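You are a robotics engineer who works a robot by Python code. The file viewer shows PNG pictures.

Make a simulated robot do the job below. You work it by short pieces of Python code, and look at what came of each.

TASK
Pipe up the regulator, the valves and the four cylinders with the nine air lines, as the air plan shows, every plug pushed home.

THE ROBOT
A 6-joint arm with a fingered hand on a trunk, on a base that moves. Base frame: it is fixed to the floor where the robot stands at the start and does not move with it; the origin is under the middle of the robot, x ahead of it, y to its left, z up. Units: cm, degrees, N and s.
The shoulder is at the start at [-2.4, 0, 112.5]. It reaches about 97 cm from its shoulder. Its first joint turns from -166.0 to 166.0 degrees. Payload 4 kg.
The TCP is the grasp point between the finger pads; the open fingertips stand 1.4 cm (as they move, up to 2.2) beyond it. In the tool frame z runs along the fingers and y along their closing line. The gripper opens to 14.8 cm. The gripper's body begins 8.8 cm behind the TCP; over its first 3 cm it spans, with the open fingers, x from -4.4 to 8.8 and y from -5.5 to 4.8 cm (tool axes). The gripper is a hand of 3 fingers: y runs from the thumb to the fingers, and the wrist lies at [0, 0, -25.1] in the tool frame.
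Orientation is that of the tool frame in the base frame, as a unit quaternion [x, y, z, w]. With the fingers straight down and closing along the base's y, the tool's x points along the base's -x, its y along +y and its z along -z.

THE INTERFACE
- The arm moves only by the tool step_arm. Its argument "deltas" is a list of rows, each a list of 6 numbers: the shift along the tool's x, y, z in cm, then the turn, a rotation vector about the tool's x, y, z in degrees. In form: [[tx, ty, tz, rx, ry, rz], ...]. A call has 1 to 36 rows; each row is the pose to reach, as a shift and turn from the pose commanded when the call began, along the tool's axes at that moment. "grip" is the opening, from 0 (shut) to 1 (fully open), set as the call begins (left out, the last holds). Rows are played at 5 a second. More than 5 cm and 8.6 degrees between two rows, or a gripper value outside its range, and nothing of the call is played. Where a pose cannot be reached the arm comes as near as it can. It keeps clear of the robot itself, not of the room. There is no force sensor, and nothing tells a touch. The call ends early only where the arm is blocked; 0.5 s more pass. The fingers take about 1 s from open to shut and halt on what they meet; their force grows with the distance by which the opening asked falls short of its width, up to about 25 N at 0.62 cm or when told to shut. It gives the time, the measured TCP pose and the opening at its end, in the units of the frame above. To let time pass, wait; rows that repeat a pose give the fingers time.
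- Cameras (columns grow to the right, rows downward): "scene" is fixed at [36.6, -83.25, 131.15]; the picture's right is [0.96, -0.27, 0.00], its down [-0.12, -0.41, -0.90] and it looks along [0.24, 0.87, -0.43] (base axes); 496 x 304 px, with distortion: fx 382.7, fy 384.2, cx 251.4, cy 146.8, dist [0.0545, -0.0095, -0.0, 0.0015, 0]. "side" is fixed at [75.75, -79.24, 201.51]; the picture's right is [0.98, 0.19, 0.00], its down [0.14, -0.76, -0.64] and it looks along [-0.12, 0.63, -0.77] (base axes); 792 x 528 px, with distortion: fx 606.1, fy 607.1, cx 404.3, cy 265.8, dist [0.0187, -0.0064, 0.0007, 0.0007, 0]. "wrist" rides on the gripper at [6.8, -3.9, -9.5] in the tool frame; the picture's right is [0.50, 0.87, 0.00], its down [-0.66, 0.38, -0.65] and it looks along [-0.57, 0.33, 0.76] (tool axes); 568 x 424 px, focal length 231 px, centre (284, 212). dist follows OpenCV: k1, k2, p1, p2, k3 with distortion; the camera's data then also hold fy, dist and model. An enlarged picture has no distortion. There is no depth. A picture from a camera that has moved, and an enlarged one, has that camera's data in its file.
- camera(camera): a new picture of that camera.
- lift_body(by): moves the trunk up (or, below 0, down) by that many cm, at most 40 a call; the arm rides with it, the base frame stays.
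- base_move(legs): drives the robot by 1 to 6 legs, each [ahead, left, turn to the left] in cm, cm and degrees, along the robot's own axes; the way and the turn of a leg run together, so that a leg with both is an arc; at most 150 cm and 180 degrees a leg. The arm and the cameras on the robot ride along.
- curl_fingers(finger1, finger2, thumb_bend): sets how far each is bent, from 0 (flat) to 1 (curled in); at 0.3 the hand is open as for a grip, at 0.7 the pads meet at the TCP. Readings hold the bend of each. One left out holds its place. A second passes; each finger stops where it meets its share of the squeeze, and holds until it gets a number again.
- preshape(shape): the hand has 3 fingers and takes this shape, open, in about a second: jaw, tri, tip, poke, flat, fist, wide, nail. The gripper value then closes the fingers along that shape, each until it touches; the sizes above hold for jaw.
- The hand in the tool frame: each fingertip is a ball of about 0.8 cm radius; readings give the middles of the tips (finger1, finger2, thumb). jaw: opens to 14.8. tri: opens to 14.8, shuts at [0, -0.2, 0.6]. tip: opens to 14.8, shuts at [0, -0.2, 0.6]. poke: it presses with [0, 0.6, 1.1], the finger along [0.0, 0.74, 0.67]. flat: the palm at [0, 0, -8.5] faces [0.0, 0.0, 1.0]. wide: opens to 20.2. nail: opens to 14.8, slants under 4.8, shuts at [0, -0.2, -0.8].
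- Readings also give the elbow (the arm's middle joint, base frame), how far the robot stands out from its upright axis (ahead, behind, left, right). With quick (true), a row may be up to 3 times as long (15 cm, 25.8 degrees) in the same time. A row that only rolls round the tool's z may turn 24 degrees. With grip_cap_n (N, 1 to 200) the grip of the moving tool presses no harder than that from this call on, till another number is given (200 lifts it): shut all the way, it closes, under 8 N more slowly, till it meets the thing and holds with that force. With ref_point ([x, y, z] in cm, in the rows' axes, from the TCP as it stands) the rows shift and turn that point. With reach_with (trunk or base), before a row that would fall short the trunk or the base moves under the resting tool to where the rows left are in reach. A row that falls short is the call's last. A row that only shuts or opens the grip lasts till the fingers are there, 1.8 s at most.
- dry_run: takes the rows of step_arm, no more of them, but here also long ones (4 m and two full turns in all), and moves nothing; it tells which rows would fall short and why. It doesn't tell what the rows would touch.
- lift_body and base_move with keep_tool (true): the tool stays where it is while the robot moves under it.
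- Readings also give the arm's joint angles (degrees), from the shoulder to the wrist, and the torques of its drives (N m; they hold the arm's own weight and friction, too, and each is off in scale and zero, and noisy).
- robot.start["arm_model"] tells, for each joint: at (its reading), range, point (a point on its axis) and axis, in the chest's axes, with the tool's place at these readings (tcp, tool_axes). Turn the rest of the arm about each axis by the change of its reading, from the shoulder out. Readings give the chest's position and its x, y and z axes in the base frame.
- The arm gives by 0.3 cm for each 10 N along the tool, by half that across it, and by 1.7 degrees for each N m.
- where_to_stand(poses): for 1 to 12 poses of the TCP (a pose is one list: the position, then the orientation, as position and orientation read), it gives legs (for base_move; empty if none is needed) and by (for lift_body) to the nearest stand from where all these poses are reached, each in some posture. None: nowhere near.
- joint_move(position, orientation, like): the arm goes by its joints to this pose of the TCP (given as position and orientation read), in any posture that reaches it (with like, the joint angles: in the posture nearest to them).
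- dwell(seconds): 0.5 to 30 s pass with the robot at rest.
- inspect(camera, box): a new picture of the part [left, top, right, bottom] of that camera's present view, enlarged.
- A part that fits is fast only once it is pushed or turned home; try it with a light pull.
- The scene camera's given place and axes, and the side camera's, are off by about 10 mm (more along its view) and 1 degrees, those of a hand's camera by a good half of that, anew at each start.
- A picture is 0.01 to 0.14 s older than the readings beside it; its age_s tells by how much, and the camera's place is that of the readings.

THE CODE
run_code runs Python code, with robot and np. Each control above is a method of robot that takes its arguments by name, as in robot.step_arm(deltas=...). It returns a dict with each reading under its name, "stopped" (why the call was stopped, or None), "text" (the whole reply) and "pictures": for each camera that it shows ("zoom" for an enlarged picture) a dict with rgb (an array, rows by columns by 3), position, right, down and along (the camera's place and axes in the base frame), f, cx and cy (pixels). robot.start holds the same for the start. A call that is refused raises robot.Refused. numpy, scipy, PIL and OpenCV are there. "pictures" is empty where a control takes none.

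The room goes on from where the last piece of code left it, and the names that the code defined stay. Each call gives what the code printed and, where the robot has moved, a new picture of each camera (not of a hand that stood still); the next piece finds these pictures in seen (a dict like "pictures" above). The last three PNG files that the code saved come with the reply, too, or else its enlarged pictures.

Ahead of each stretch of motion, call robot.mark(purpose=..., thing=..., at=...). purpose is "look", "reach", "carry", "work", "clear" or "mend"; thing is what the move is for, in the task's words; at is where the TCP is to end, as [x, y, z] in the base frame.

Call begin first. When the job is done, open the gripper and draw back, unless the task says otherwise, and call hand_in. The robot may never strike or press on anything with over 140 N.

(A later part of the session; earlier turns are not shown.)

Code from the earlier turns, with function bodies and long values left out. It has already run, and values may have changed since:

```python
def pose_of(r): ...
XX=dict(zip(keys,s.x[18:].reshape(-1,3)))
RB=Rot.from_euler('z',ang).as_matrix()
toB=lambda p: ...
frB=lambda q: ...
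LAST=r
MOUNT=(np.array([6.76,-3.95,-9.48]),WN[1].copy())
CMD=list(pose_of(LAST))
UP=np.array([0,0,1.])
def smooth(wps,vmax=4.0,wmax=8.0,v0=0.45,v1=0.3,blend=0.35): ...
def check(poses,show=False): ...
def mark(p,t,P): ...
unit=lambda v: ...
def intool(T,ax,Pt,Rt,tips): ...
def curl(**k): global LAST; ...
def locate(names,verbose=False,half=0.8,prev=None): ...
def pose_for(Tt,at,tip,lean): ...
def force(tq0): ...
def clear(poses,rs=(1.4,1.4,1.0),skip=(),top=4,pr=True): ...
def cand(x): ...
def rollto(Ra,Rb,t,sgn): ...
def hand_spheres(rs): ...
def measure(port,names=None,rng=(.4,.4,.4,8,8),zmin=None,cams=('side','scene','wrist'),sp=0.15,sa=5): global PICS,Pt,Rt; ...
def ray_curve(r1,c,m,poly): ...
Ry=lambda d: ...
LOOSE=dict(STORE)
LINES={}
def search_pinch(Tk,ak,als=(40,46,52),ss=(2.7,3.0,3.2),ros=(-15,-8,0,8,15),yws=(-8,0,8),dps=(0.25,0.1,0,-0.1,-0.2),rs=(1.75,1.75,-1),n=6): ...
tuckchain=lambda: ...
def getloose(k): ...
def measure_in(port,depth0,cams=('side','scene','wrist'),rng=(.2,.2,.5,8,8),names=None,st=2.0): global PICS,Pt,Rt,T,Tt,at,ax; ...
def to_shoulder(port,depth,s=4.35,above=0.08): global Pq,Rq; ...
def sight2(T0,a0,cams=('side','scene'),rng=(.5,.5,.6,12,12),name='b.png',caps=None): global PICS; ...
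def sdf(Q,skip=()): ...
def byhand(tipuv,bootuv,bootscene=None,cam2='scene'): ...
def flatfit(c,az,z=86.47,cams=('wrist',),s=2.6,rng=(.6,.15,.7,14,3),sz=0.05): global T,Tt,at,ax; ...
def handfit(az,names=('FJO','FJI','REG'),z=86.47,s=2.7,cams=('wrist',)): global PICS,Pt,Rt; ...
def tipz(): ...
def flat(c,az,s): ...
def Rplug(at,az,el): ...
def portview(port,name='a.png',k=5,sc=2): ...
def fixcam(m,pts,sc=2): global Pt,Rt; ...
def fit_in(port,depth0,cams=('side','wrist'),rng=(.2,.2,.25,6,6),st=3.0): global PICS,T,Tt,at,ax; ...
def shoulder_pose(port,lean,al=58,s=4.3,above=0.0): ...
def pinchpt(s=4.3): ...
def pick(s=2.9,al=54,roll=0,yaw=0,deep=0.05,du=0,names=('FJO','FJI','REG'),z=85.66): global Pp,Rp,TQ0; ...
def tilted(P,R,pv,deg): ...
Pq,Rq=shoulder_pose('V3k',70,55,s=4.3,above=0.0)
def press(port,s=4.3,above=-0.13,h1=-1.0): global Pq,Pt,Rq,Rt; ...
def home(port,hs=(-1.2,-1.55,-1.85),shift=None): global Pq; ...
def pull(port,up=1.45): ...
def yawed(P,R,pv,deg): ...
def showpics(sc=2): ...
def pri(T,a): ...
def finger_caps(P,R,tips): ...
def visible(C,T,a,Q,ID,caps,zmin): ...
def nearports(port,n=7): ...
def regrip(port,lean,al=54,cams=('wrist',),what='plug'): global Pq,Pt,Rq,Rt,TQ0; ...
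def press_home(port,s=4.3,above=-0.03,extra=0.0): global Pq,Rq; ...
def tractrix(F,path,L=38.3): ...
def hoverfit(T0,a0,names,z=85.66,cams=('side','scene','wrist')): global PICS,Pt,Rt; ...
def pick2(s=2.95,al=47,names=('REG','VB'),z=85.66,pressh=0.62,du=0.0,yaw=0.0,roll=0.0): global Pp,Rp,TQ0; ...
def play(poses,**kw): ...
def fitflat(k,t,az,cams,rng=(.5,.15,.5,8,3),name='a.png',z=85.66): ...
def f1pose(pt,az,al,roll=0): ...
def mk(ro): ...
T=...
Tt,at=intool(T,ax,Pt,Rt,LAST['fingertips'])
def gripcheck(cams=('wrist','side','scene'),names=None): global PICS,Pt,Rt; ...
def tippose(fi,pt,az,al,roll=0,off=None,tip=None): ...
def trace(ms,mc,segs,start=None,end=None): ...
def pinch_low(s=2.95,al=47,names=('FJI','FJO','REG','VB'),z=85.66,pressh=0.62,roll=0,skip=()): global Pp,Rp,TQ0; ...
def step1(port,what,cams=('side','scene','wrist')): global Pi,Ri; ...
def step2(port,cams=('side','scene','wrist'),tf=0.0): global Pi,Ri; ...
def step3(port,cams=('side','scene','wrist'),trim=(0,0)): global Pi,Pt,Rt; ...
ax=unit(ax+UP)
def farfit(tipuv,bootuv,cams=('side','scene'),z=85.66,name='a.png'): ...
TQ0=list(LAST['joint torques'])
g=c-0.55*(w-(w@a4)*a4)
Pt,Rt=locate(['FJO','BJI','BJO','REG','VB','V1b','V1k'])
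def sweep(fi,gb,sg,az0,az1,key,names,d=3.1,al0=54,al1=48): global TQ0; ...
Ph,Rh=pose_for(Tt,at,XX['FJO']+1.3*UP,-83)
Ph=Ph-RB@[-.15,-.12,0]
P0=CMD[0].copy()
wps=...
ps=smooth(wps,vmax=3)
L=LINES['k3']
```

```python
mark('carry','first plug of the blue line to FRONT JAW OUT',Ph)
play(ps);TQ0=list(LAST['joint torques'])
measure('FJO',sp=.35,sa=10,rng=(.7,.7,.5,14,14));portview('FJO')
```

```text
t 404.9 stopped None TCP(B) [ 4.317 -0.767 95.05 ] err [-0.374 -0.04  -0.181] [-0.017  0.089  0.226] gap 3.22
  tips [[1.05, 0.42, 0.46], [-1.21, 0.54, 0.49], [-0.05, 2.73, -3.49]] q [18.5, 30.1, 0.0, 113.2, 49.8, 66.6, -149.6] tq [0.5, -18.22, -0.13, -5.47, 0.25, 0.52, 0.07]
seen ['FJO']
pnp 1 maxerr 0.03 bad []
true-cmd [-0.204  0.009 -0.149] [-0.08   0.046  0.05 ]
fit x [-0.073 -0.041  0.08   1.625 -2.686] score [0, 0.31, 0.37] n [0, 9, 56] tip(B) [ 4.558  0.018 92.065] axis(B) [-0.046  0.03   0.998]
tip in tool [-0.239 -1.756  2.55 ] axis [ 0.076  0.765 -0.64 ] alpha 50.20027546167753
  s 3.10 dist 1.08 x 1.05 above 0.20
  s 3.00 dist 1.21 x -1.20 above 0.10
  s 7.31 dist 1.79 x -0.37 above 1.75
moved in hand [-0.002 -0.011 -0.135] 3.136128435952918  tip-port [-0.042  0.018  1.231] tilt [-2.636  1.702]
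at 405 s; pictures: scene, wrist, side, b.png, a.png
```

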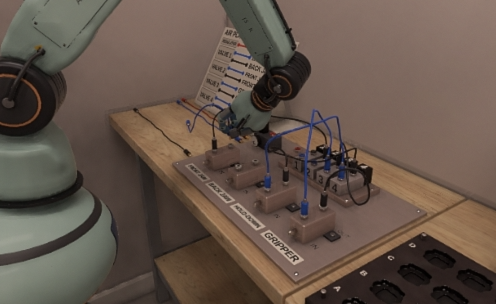

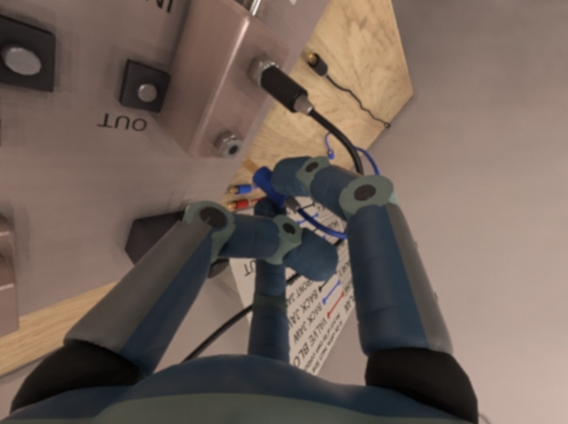

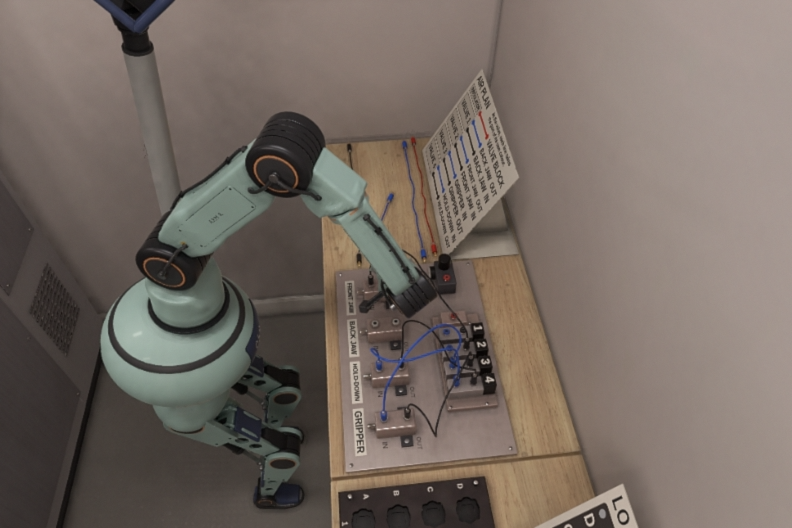

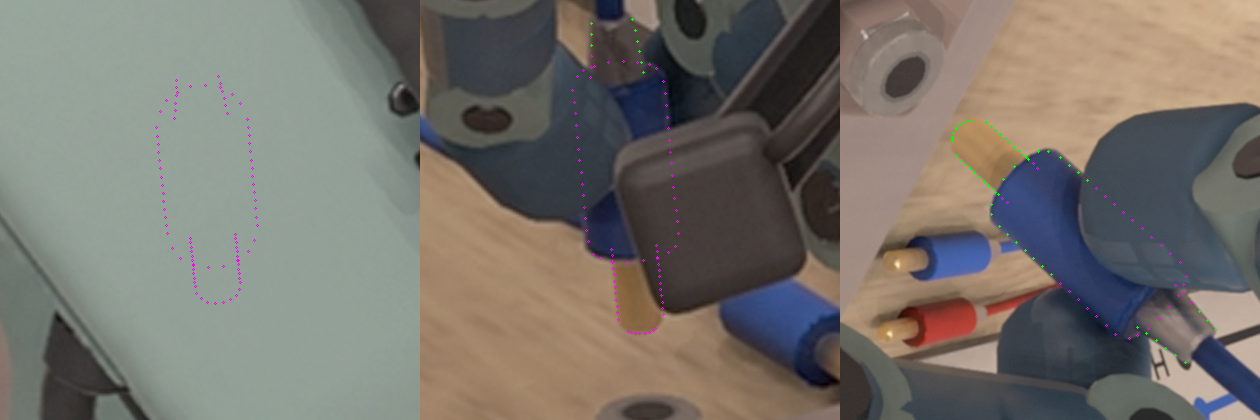

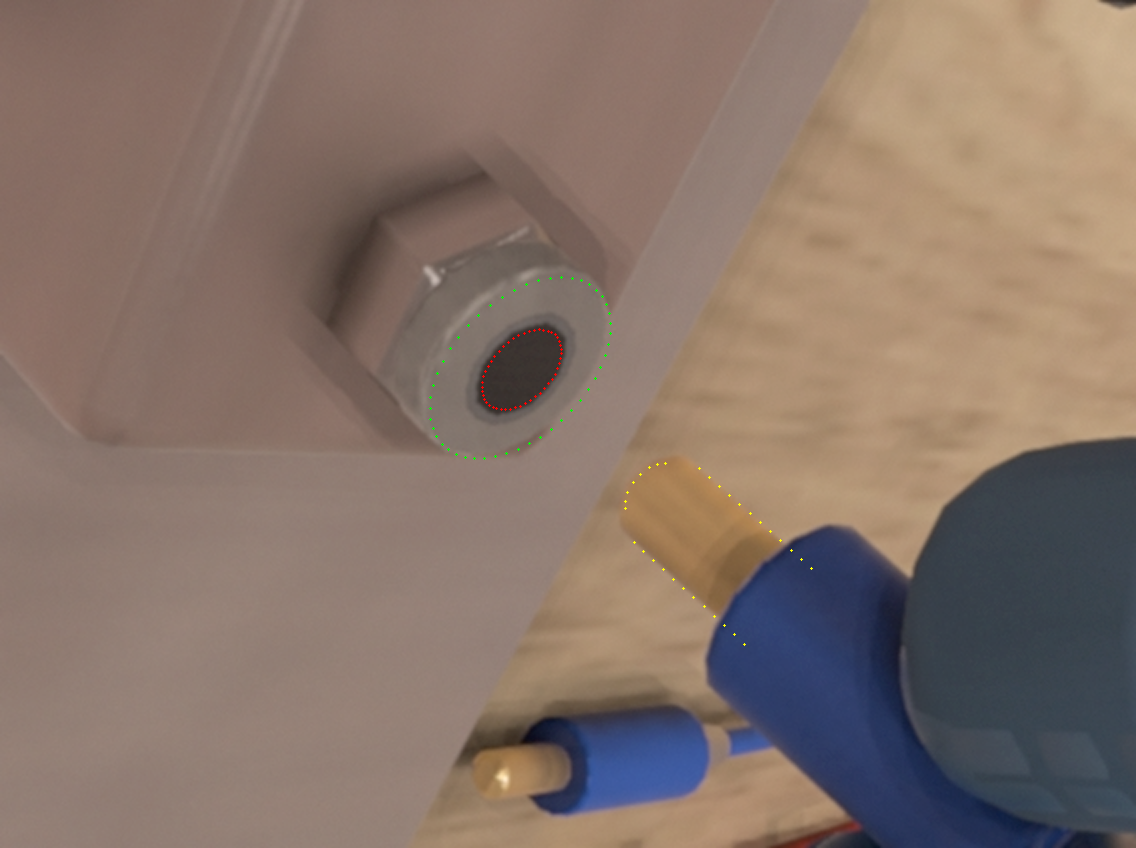

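```python
step1('FJO','first plug of the blue line: push into FRONT JAW OUT',('scene','wrist'))
```

```text
t 406.2 stopped None TCP(B) [ 4.699 -0.852 94.15 ] err [-0.179 -0.014 -0.117] [-0.043  0.215  0.128] gap 3.2
  tips [[1.05, 0.42, 0.46], [-1.21, 0.54, 0.49], [-0.05, 2.73, -3.49]] q [18.7, 33.2, 0.0, 110.6, 49.3, 68.9, -148.0] tq [1.02, -17.92, 0.12, -5.4, 0.29, 0.51, 0.08]
[-0.079  0.244 -0.122]
seen ['FJO']
pnp 1 maxerr 0.07 bad []
true-cmd [-0.232 -0.111 -0.012] [0.026 0.266 0.083]
fit x [-0.046 -0.024  0.016  1.436  0.621] score [0.43, 0.39] n [13, 57] tip(B) [ 4.53  -0.195 91.28 ] axis(B) [0.015 0.023 1.   ]
tip in tool [-0.194 -1.793  2.486] axis [ 0.063  0.78  -0.622] alpha 51.52398756350178
  s 3.07 dist 1.07 x 1.05 above 0.20
  s 3.00 dist 1.21 x -1.20 above 0.11
  s 7.26 dist 1.88 x -0.31 above 1.85
moved in hand [ 0.046 -0.036 -0.064] 1.5644401615398371  tip-port [-0.07  -0.195  0.446] tilt [0.842 1.333]
at 406 s; pictures: scene, wrist, side, b.png, a.png
```

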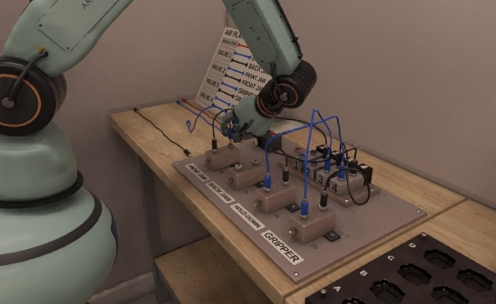

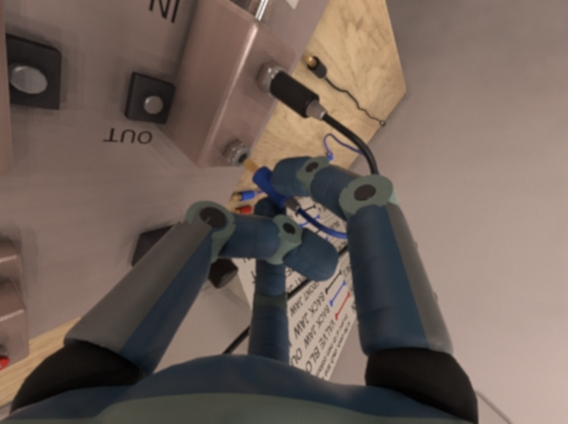

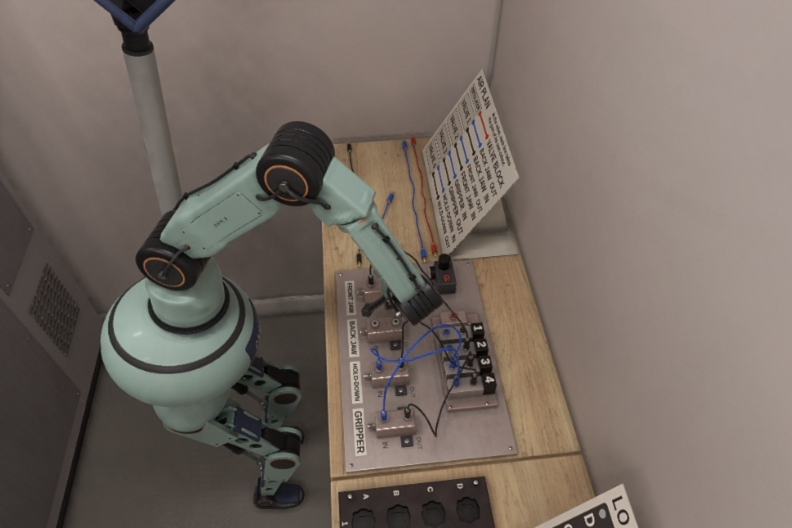

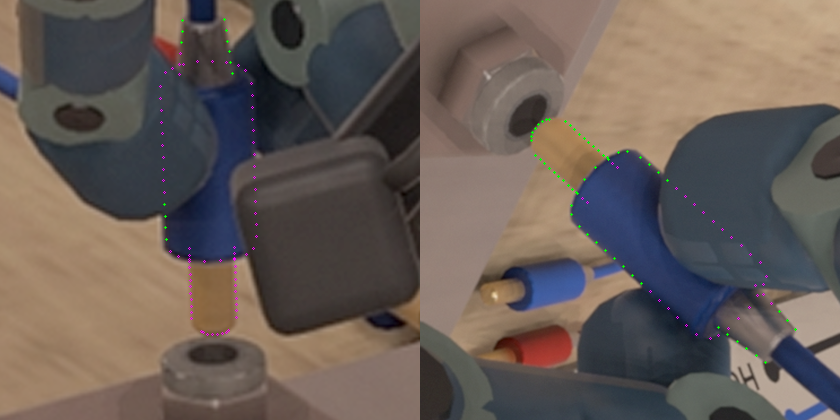

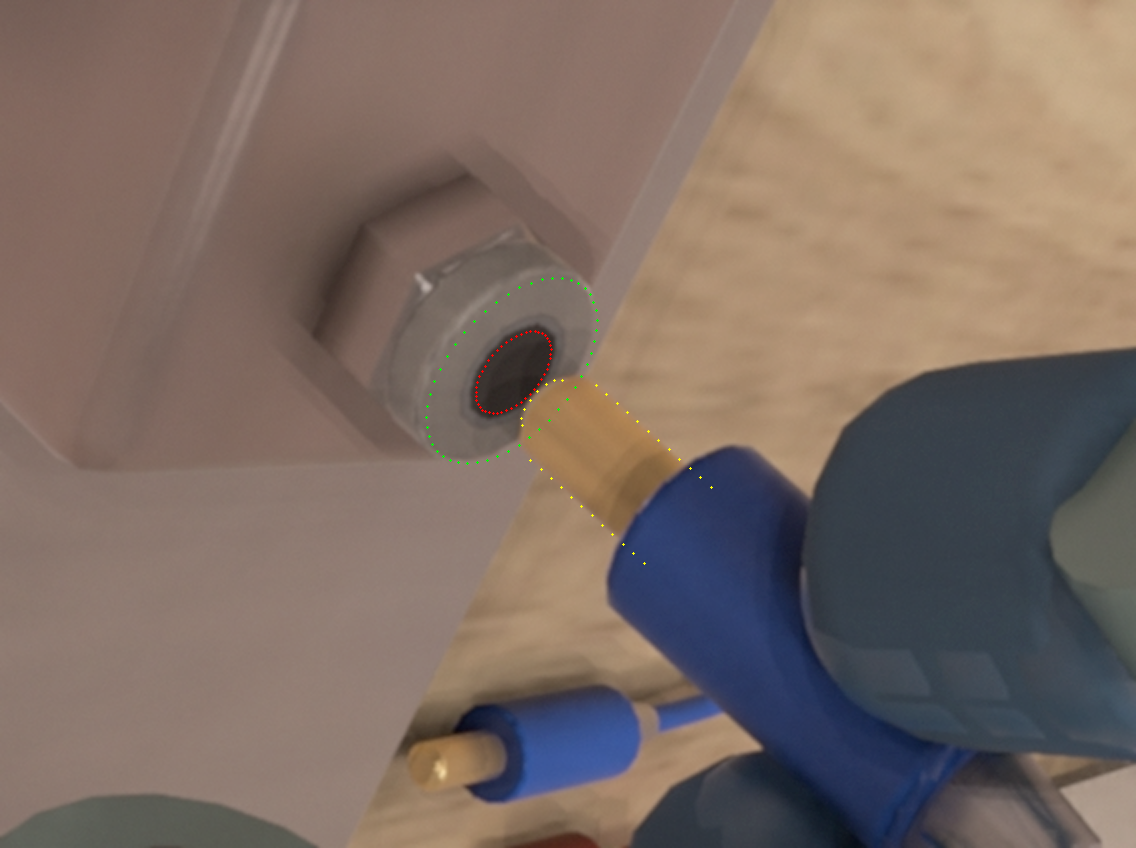

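```python
def centre():
    """slide the fitted plug along the wrist's line of sight till it is centred between the tips"""
    global T,Tt
    tp=np.array(LAST['fingertips'][:2]);mp=tp.mean(0);s=(mp-Tt)@at;c=Tt+s*at;los=unit(c-MOUNT[0]);e=unit(tp[0]-tp[1]);e=unit(e-(e@at)*at)
    d=((mp-c)@e)/(los@e);Tt=Tt+d*los;T=Pt+Rt@Tt;print('slid',round(d,2));intool(T,ax,Pt,Rt,LAST['fingertips'])
centre();print((T-XX['FJO'])@RB)
step2('FJO',('scene','wrist'),0.5)
```

```text
slid 0.13
tip in tool [-0.262 -1.755  2.591] axis [ 0.063  0.78  -0.622] alpha 51.52398756350178
  s 3.11 dist 1.16 x 1.12 above 0.31
  s 3.04 dist 1.16 x -1.14 above 0.21
  s 7.30 dist 1.97 x -0.25 above 1.95
[-0.016 -0.084  0.402]
t 406.8 stopped None TCP(B) [ 4.617 -0.848 93.75 ] err [-0.255 -0.059  0.042] [-0.225  0.379  0.019] gap 3.22
  tips [[1.05, 0.42, 0.46], [-1.21, 0.54, 0.49], [-0.05, 2.73, -3.49]] q [18.9, 34.0, 0.0, 110.6, 49.8, 68.7, -149.1] tq [0.75, -18.68, -0.09, -5.25, 0.25, 0.59, 0.15]
[ 0.206  0.214 -0.479]
seen []
true-cmd [-0.071 -0.115  0.011] [-0.218  0.37   0.12 ]
fit x [-0.009 -0.007 -0.003 -0.252 -0.022] score [0.2, 0.38] n [13, 46] tip(B) [ 4.748 -0.021 90.703] axis(B) [0.009 0.011 1.   ]
tip in tool [-0.255 -1.76   2.591] axis [ 0.064  0.778 -0.626] alpha 51.27787107929767
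  s 3.11 dist 1.15 x 1.11 above 0.29
  s 3.04 dist 1.17 x -1.15 above 0.20
  s 7.31 dist 1.94 x -0.26 above 1.92
moved in hand [ 0.006 -0.004 -0.   ] 0.25307674560774585  tip-port [ 0.148 -0.021 -0.131] tilt [0.504 0.658]
at 407 s; pictures: scene, wrist, side, b.png, a.png
```

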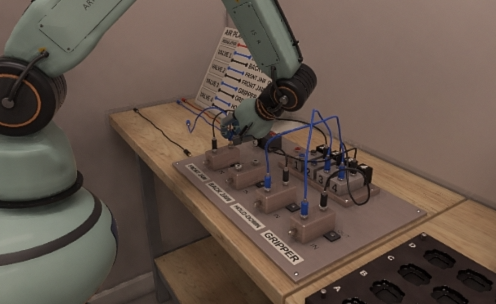

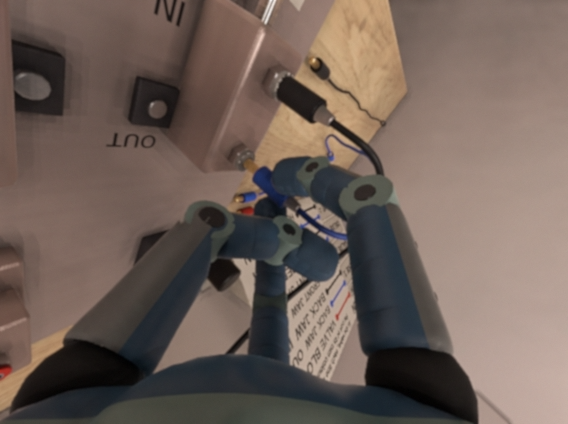

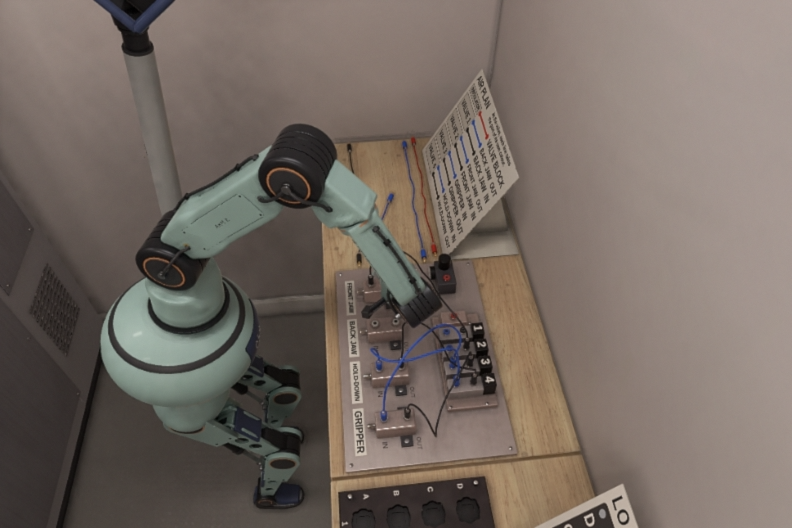

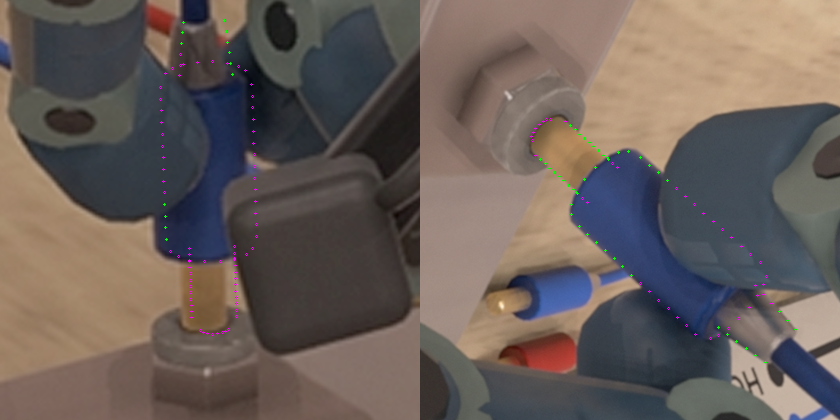

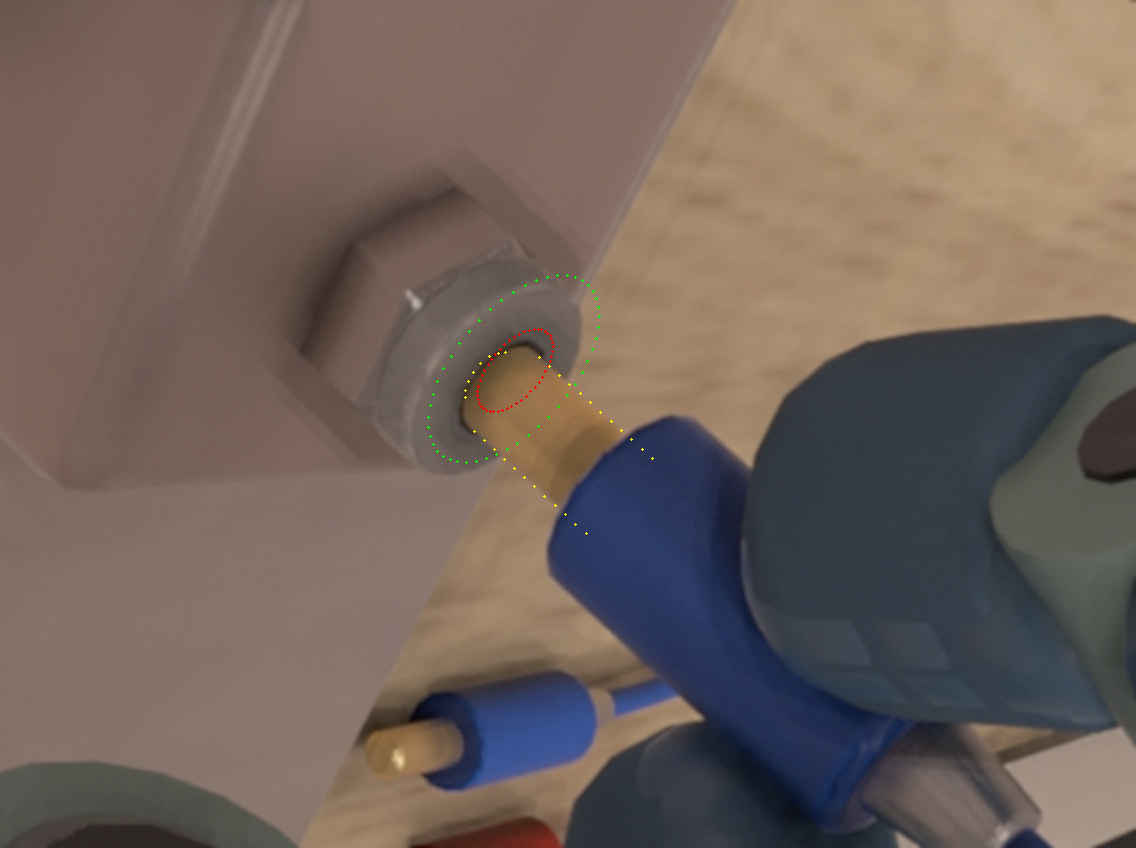

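```python
step3('FJO',('scene','wrist'));portview('FJO')
```

```text
t 407.7 stopped None TCP(B) [ 4.57  -0.865 93.11 ] err [-0.302 -0.076  0.102] [-0.24   0.178  0.175] gap 3.17
  tips [[1.06, 0.33, 0.49], [-1.13, 0.78, 0.47], [-0.05, 2.73, -3.49]] q [18.9, 34.7, 0.0, 110.5, 50.1, 68.3, -149.8] tq [1.28, -16.51, -0.4, -4.75, -0.05, -0.19, 0.06]
[0.139 0.422 3.853]
seen []
true-cmd [-0.062 -0.249  0.14 ] [-0.152  0.392  0.166]
fit x [-0.044  0.1   -0.009 -1.969  4.323] score [0.22, 0.29] n [16, 38] tip(B) [ 4.61  -0.002 90.28 ] axis(B) [ 0.075 -0.034  0.997]
tip in tool [-0.114 -1.552  2.63 ] axis [ 0.002  0.746 -0.666] alpha 48.267488509215504
  s 2.83 dist 1.22 x 1.17 above 0.34
  s 3.18 dist 1.02 x -1.02 above 0.06
  s 7.27 dist 1.72 x 0.05 above 1.72
tip-port [ 0.01  -0.003 -0.554] tilt [ 4.309 -1.962]
at 408 s; pictures: scene, wrist, side, b.png, a.png
```

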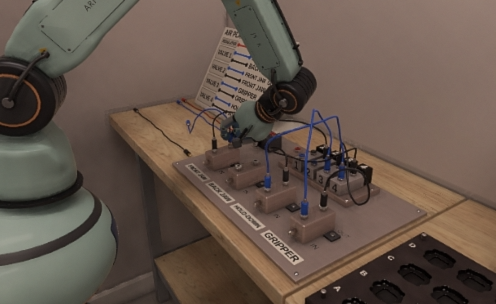

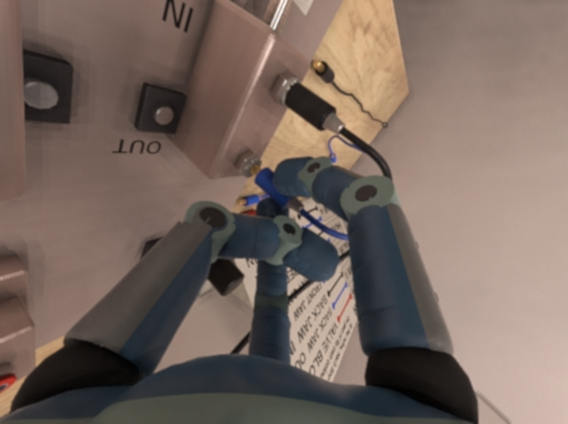

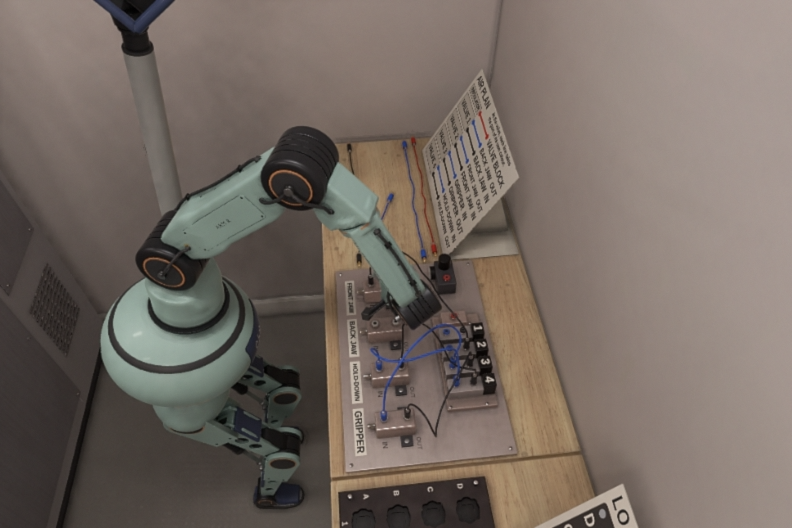

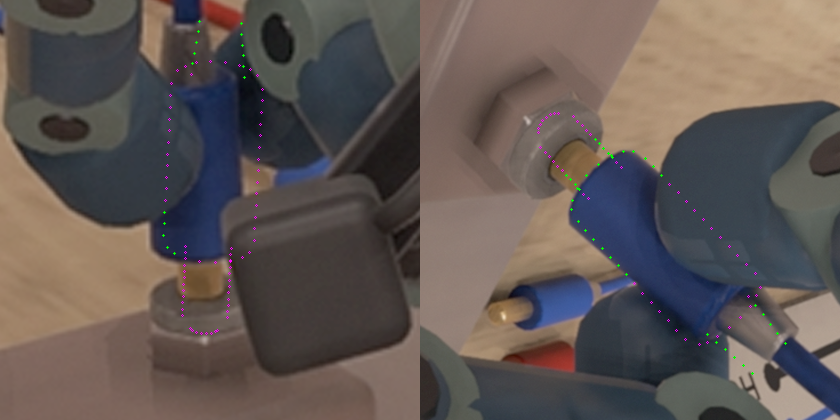

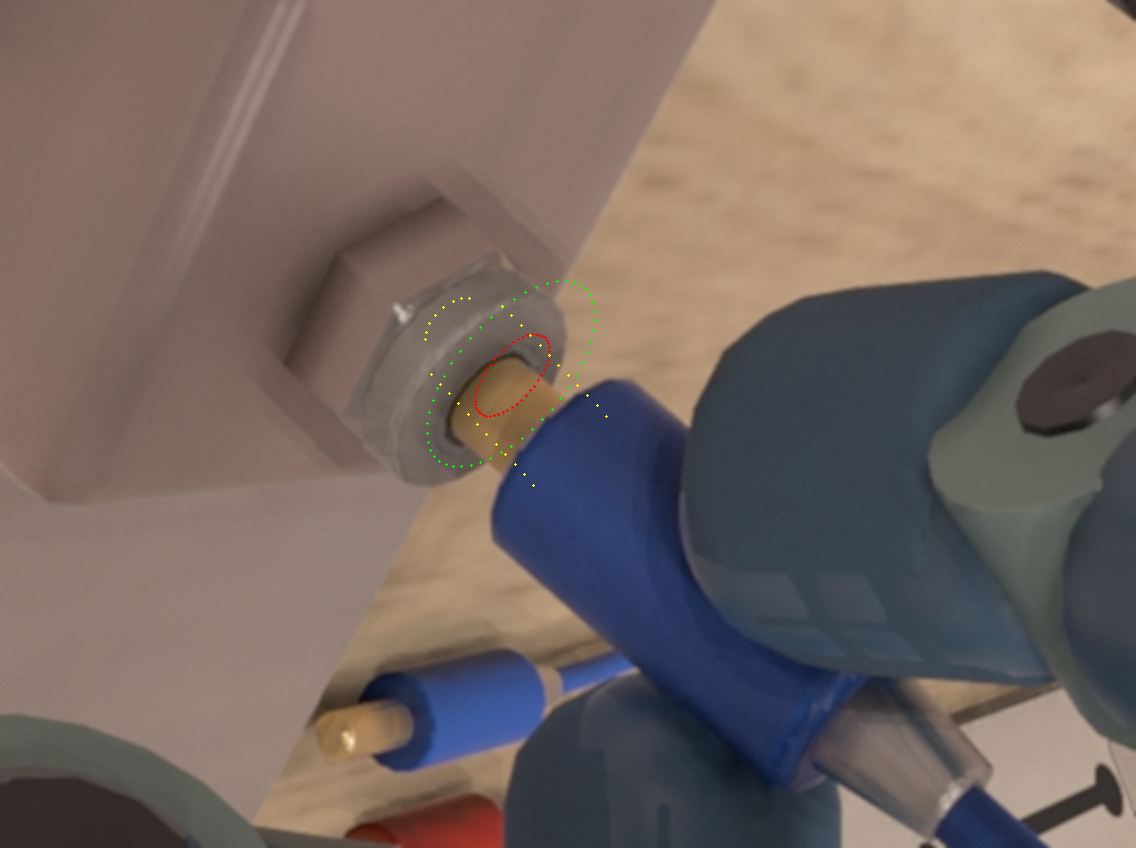

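```python
m=portview('FJO');fixcam(m,{'FJO':(484,391)});fit_in('FJO',0.55,cams=('scene','wrist'))
assert abs(np.degrees(ax@RB)[:2]).max()<4
regrip('FJO',-83,53,('scene','wrist'),'first plug of the blue line');m=portview('FJO')
```

```text
{'FJO': array([ 0.067, -0.03 ])} true-cmd [-0.215 -0.146  0.2  ]
fit x [ 0.018  0.013  0.026  1.617 -0.513] score [0.38, 0.4] n [14, 37] tip(B) [ 4.623 -0.016 90.311] axis(B) [-0.009  0.028  1.   ]
tip in tool [-0.272 -1.65   2.538] axis [ 0.08   0.789 -0.609] alpha 52.47360729288497
  s 2.92 dist 1.18 x 1.10 above 0.41
  s 3.11 dist 1.12 x -1.11 above 0.15
  s 7.15 dist 2.12 x -0.35 above 2.09
tip-port [ 0.023 -0.016 -0.523] tilt [-0.513  1.617]
rows 3 ik err 0.00 min [  19.   34.    0.  111.   51.   69. -155.] max [  19.   34.    0.  111.   52.   70. -152.] end [  19.   34.    0.  111.   52.   70. -155.]
clear: f1d-plugFJI 0.83 @0 | f1dT-portFJI 3.19 @0 | f2dT-FJ 3.23 @0
t 409.0 None bend [0.64, 0.64, 0.99] tips [[1.75, 0.85, 0.59], [-1.71, 0.98, 0.5], [0.01, 2.63, -3.65]] err [-0.384 -0.104 -0.178] tq [1.16, -18.83, -0.31, -5.07, 0.25, 0.59, 0.14]
t 410.1 stopped None TCP(B) [ 4.605 -0.374 94.37 ] err [-0.269 -0.029 -0.101] [-0.039  0.442 -0.071] gap 3.29
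  tips [[1.75, 0.85, 0.59], [-1.71, 0.98, 0.5], [-0.01, 2.79, -3.53]] q [19.4, 33.7, 0.0, 111.5, 52.1, 70.1, -154.4] tq [1.83, -17.83, -0.37, -5.42, 0.18, 0.64, 0.08]
seen []
true-cmd [-0.194 -0.105 -0.009] [-0.095  0.386 -0.102]
fit x [-0.007 -0.019 -0.001 -0.671 -1.069] score [0.5, 0.42] n [34, 60] tip(B) [ 4.604  0.007 90.31 ] axis(B) [-0.019 -0.012  1.   ]
tip in tool [-0.008 -3.035  2.87 ] axis [ 0.027  0.792 -0.61 ] alpha 52.43009408887314
  s 4.52 dist 1.73 x 1.64 above -0.56
  s 4.58 dist 1.91 x -1.82 above -0.57
  s 8.52 dist 1.54 x -0.23 above 1.52
tip-port [ 0.004  0.007 -0.525] tilt [-1.068 -0.671]
pinch point: s 4.29 above -0.31 side -0.11
at 410 s; pictures: scene, wrist, side, b.png, a.png
```

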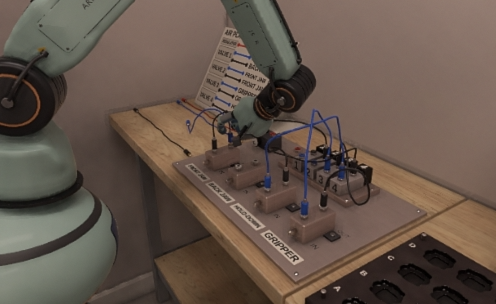

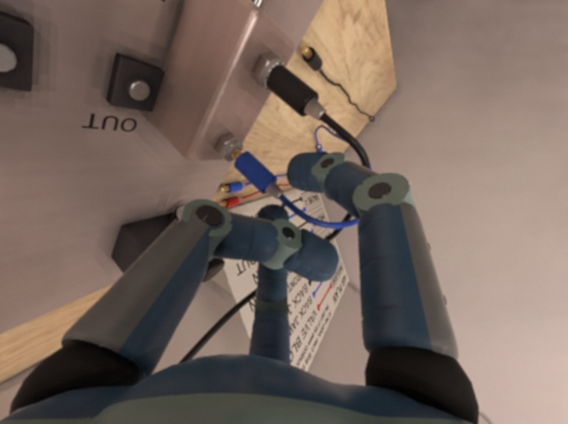

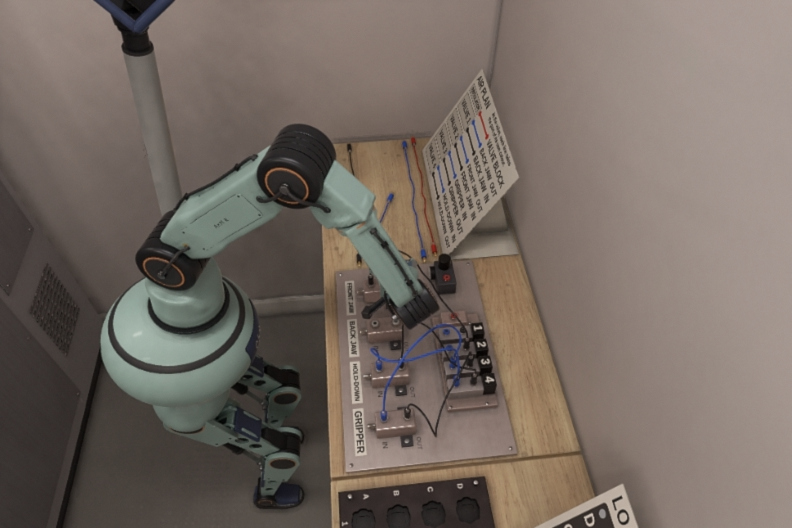

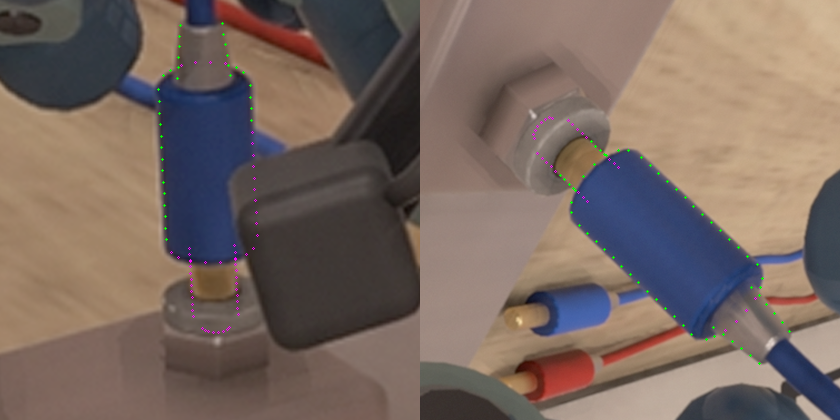

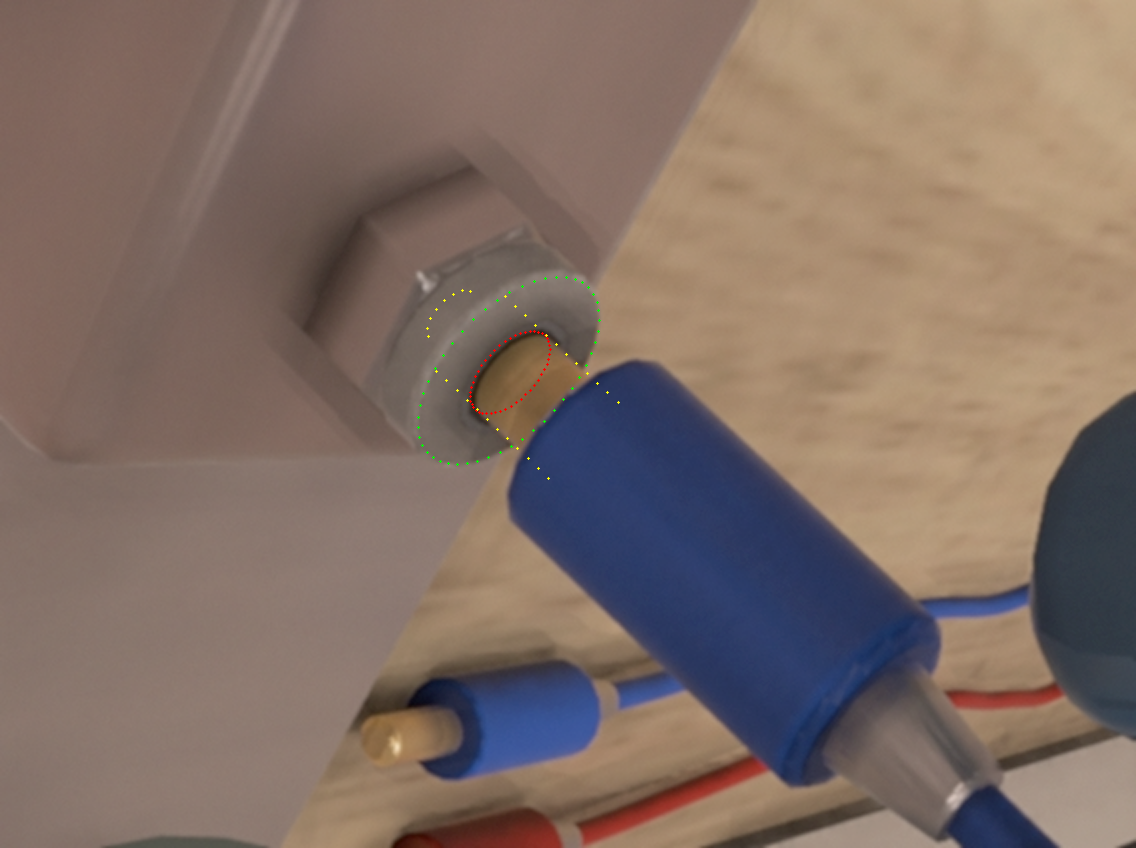

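```python
ax=unit(ax+UP);press_home('FJO')
```

```text
t 410.6 stopped None TCP(B) [ 4.749 -0.69  94.41 ] err [-0.092 -0.081 -0.071] [-0.039  0.442 -0.071] gap 3.29
  tips [[1.75, 0.85, 0.59], [-1.71, 0.98, 0.5], [-0.01, 2.79, -3.53]] q [19.7, 33.8, 0.0, 111.3, 51.9, 70.3, -154.4] tq [1.11, -17.91, -0.2, -4.48, 0.26, 0.64, 0.06]
t 411.7 None bend [0.71, 0.71, 1.0] tips [[0.77, 0.23, 0.25], [-0.88, 0.27, 0.32], [0.08, 2.66, -3.67]] err [-0.142 -0.107  0.099] tq [1.03, -17.07, -0.16, -4.96, 0.03, -0.14, 0.04]
t 413.1 stopped None TCP(B) [ 4.662 -1.008 93.39 ] err [-0.204 -0.412  0.755] [ 0.871  0.259 -0.11 ] gap 2.99
  tips [[0.67, 1.06, 0.39], [-0.77, 1.08, 0.42], [0.08, 2.66, -3.67]] q [20.1, 35.7, 0.0, 110.6, 52.3, 70.4, -155.9] tq [-0.87, -7.01, 0.07, -1.0, -1.56, -3.98, 0.0]
F [ 0.332 -6.964 29.604]
at 413 s; pictures: scene, wrist, side, a.png
```

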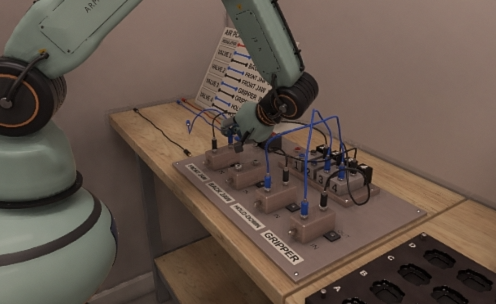

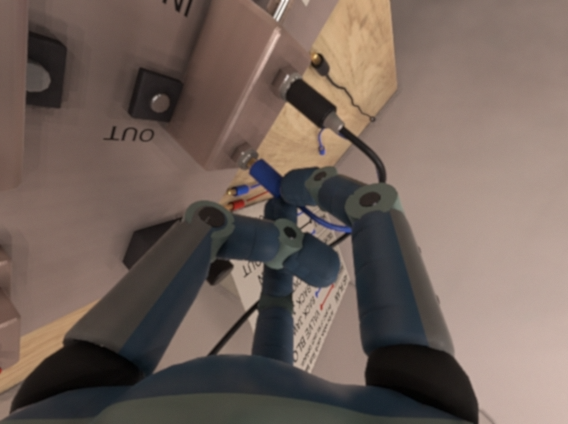

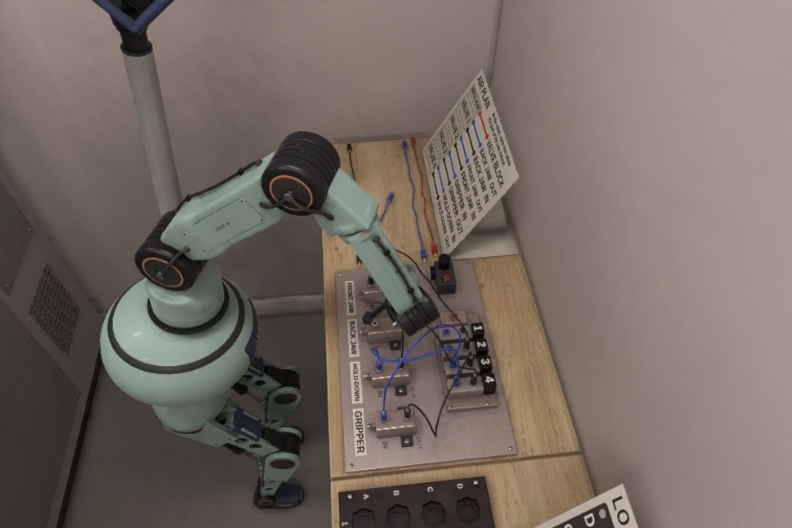

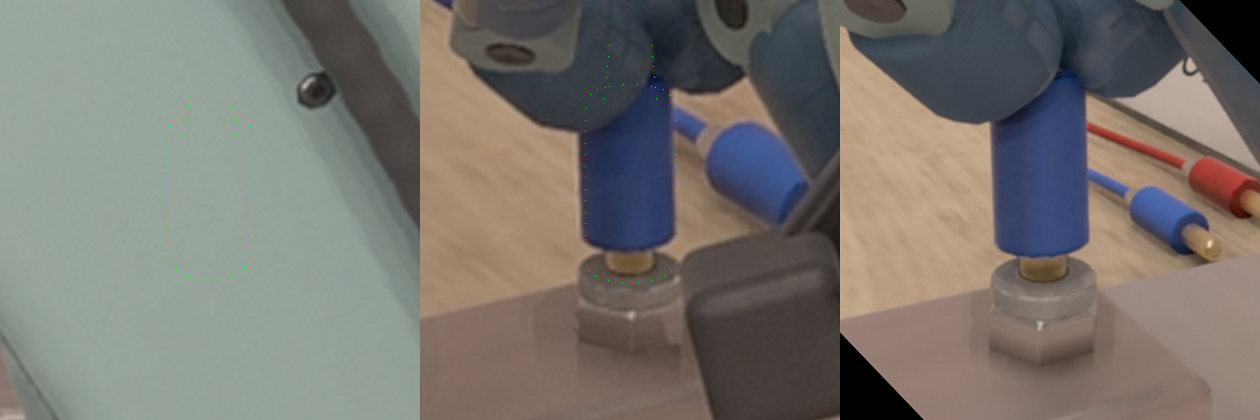

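```python
fw=unit(Rq[:,2]*[1,1,0]);P1=Pq-0.12*UP
mark('mend','first plug of the blue line: re-seat the pinch and press home',P1)
play([(CMD[0]+0.8*UP,Rq),(CMD[0]+1.45*UP,Rq)]);curl(finger1=0.655,finger2=0.655)
play([(P1+0.3*fw,Rq)]);TQ0=list(LAST['joint torques'])
Pt,Rt=locate(nearports('FJO'));fit_in('FJO',0.68,cams=('scene','wrist'));pinchpt();m=portview('FJO')
```

```text
t 413.9 stopped None TCP(B) [ 4.591 -0.589 94.14 ] err [-0.275  0.007  0.055] [ 0.207  0.318 -0.121] gap 3.28
  tips [[0.74, 0.33, 0.3], [-0.79, 0.39, 0.32], [0.02, 2.64, -3.78]] q [19.7, 34.2, 0.0, 111.2, 52.0, 70.2, -154.7] tq [1.37, -17.22, -0.21, -4.61, -0.15, -0.21, 0.14]
t 415.2 None bend [0.65, 0.65, 1.0] tips [[1.58, 0.72, 0.61], [-1.53, 0.92, 0.61], [0.05, 2.65, -3.69]] err [-0.234 -0.1   -0.025] tq [1.01, -18.53, -0.21, -4.94, 0.28, 0.61, 0.1]
t 415.9 stopped None TCP(B) [ 4.792 -0.378 94.44 ] err [-0.038 -0.08   0.079] [-0.048  0.34  -0.121] gap 3.23
  tips [[1.58, 0.72, 0.61], [-1.53, 0.92, 0.61], [0.02, 2.58, -3.46]] q [19.3, 33.8, 0.0, 111.5, 52.1, 70.0, -154.4] tq [0.9, -17.9, -0.58, -4.86, 0.28, 0.69, 0.08]
seen []
true-cmd [-0.158 -0.224 -0.054] [-0.171  0.392 -0.067]
fit x [ 0.01   0.029 -0.203  1.633 -0.141] score [0.47, 0.34] n [34, 54] tip(B) [ 4.632 -0.024 89.952] axis(B) [-0.002  0.028  1.   ]
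tip in tool [-0.052 -3.171  3.027] axis [ 0.006  0.814 -0.58 ] alpha 54.516785204498255
  s 4.58 dist 1.63 x 1.60 above -0.29
  s 4.72 dist 1.56 x -1.51 above -0.41
  s 8.45 dist 1.94 x 0.02 above 1.94
tip-port [ 0.032 -0.024 -0.883] tilt [-0.141  1.633]
pinch point: s 4.50 above -0.10 side 0.02
at 416 s; pictures: scene, wrist, side, b.png, a.png
```

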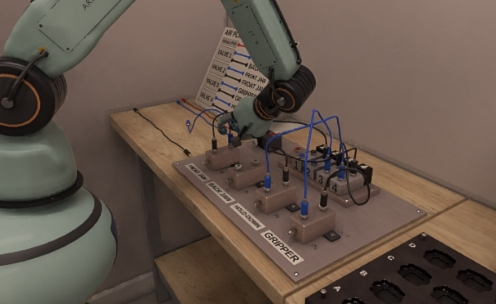

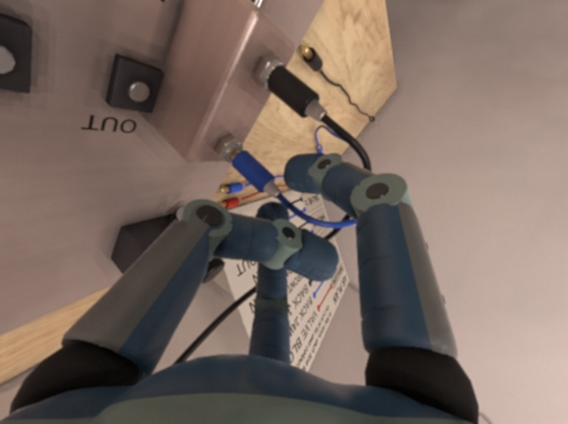

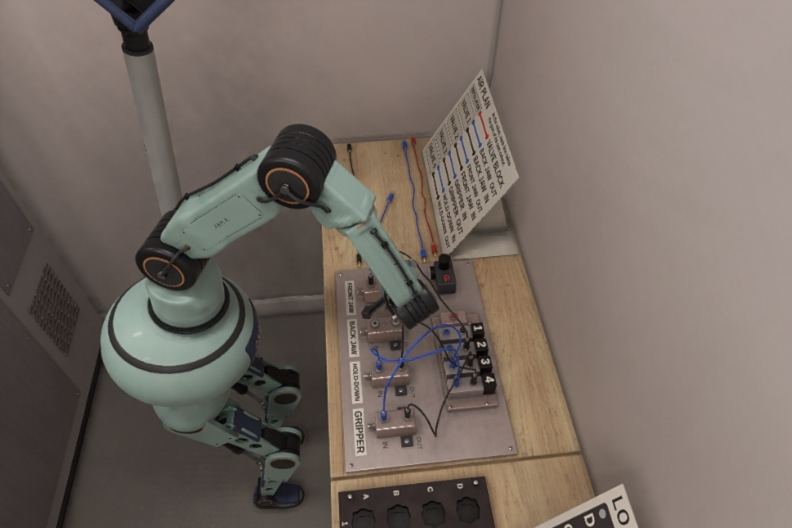

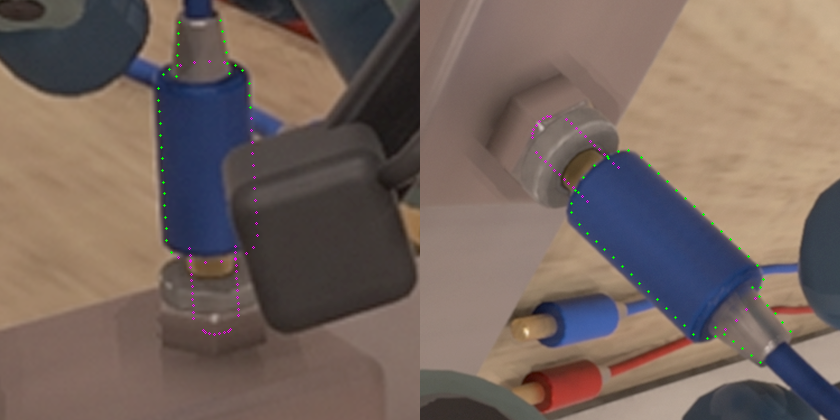

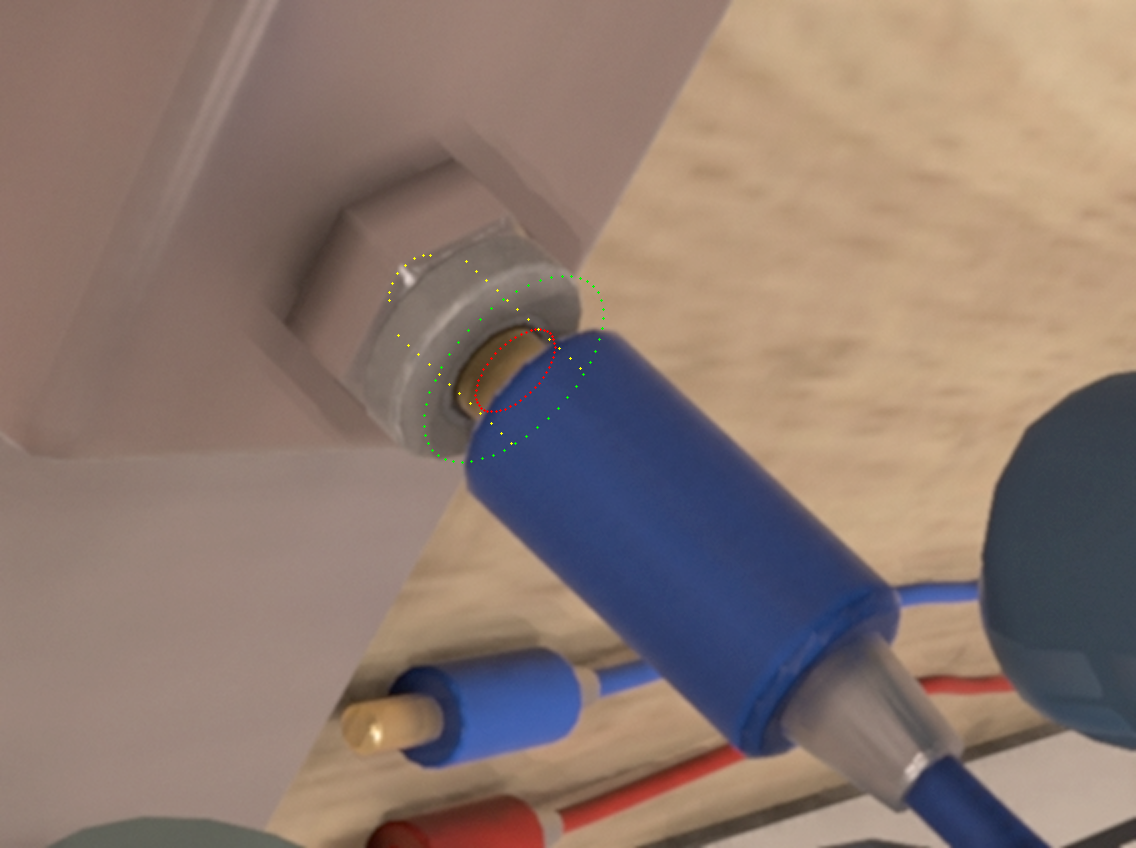

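```python
fixcam(m,{'FJO':(490,362)});fit_in('FJO',0.68,cams=('scene','wrist'));pinchpt()
d_=pinchpt();fw=unit(Rt[:,2]*[1,1,0]);ab=-(d_-(d_@ax)*ax)@fw
press_home('FJO',above=min(-0.2,ab))
```

```text
{'FJO': array([0.058, 0.015])} true-cmd [-0.191 -0.139  0.066]
fit x [-0.009 -0.011 -0.028  0.09  -0.795] score [0.5, 0.4] n [30, 56] tip(B) [ 4.605 -0.01  90.126] axis(B) [-0.014  0.002  1.   ]
tip in tool [-0.048 -3.173  2.935] axis [ 0.021  0.799 -0.6  ] alpha 53.10150891507679
  s 4.54 dist 1.61 x 1.53 above -0.48
  s 4.64 dist 1.69 x -1.58 above -0.60
  s 8.44 dist 1.66 x -0.11 above 1.66
tip-port [ 0.005 -0.011 -0.708] tilt [-0.795  0.09 ]
pinch point: s 4.44 above -0.29 side -0.04
pinch point: s 4.44 above -0.29 side -0.04
t 416.5 stopped None TCP(B) [ 4.675 -0.385 94.23 ] err [-0.113 -0.081  0.008] [-0.048  0.34  -0.121] gap 3.25
  tips [[1.58, 0.72, 0.61], [-1.53, 0.92, 0.61], [0.02, 2.58, -3.46]] q [19.3, 34.0, 0.0, 111.5, 52.2, 69.9, -154.6] tq [1.26, -18.02, -0.13, -4.66, 0.26, 0.58, 0.1]
t 417.6 None bend [0.71, 0.71, 1.0] tips [[0.82, 0.17, 0.25], [-0.87, 0.32, 0.33], [0.03, 2.73, -3.83]] err [-0.188  0.047  0.108] tq [2.95, -17.71, -0.15, -5.54, -0.02, -0.41, 0.13]
t 419.2 stopped None TCP(B) [ 4.556 -0.432 93.18 ] err [-0.27  -0.131  0.62 ] [ 0.314  0.359 -0.232] gap 2.87
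  tips [[0.82, 0.79, 0.28], [-0.76, 0.94, 0.39], [0.08, 2.73, -3.54]] q [19.4, 35.7, 0.0, 111.1, 52.8, 69.5, -155.9] tq [1.81, -10.33, -0.15, -3.23, -1.29, -3.58, 0.06]
F [-0.887  1.621 21.45 ]
at 419 s; pictures: scene, wrist, side, b.png, a.png
```

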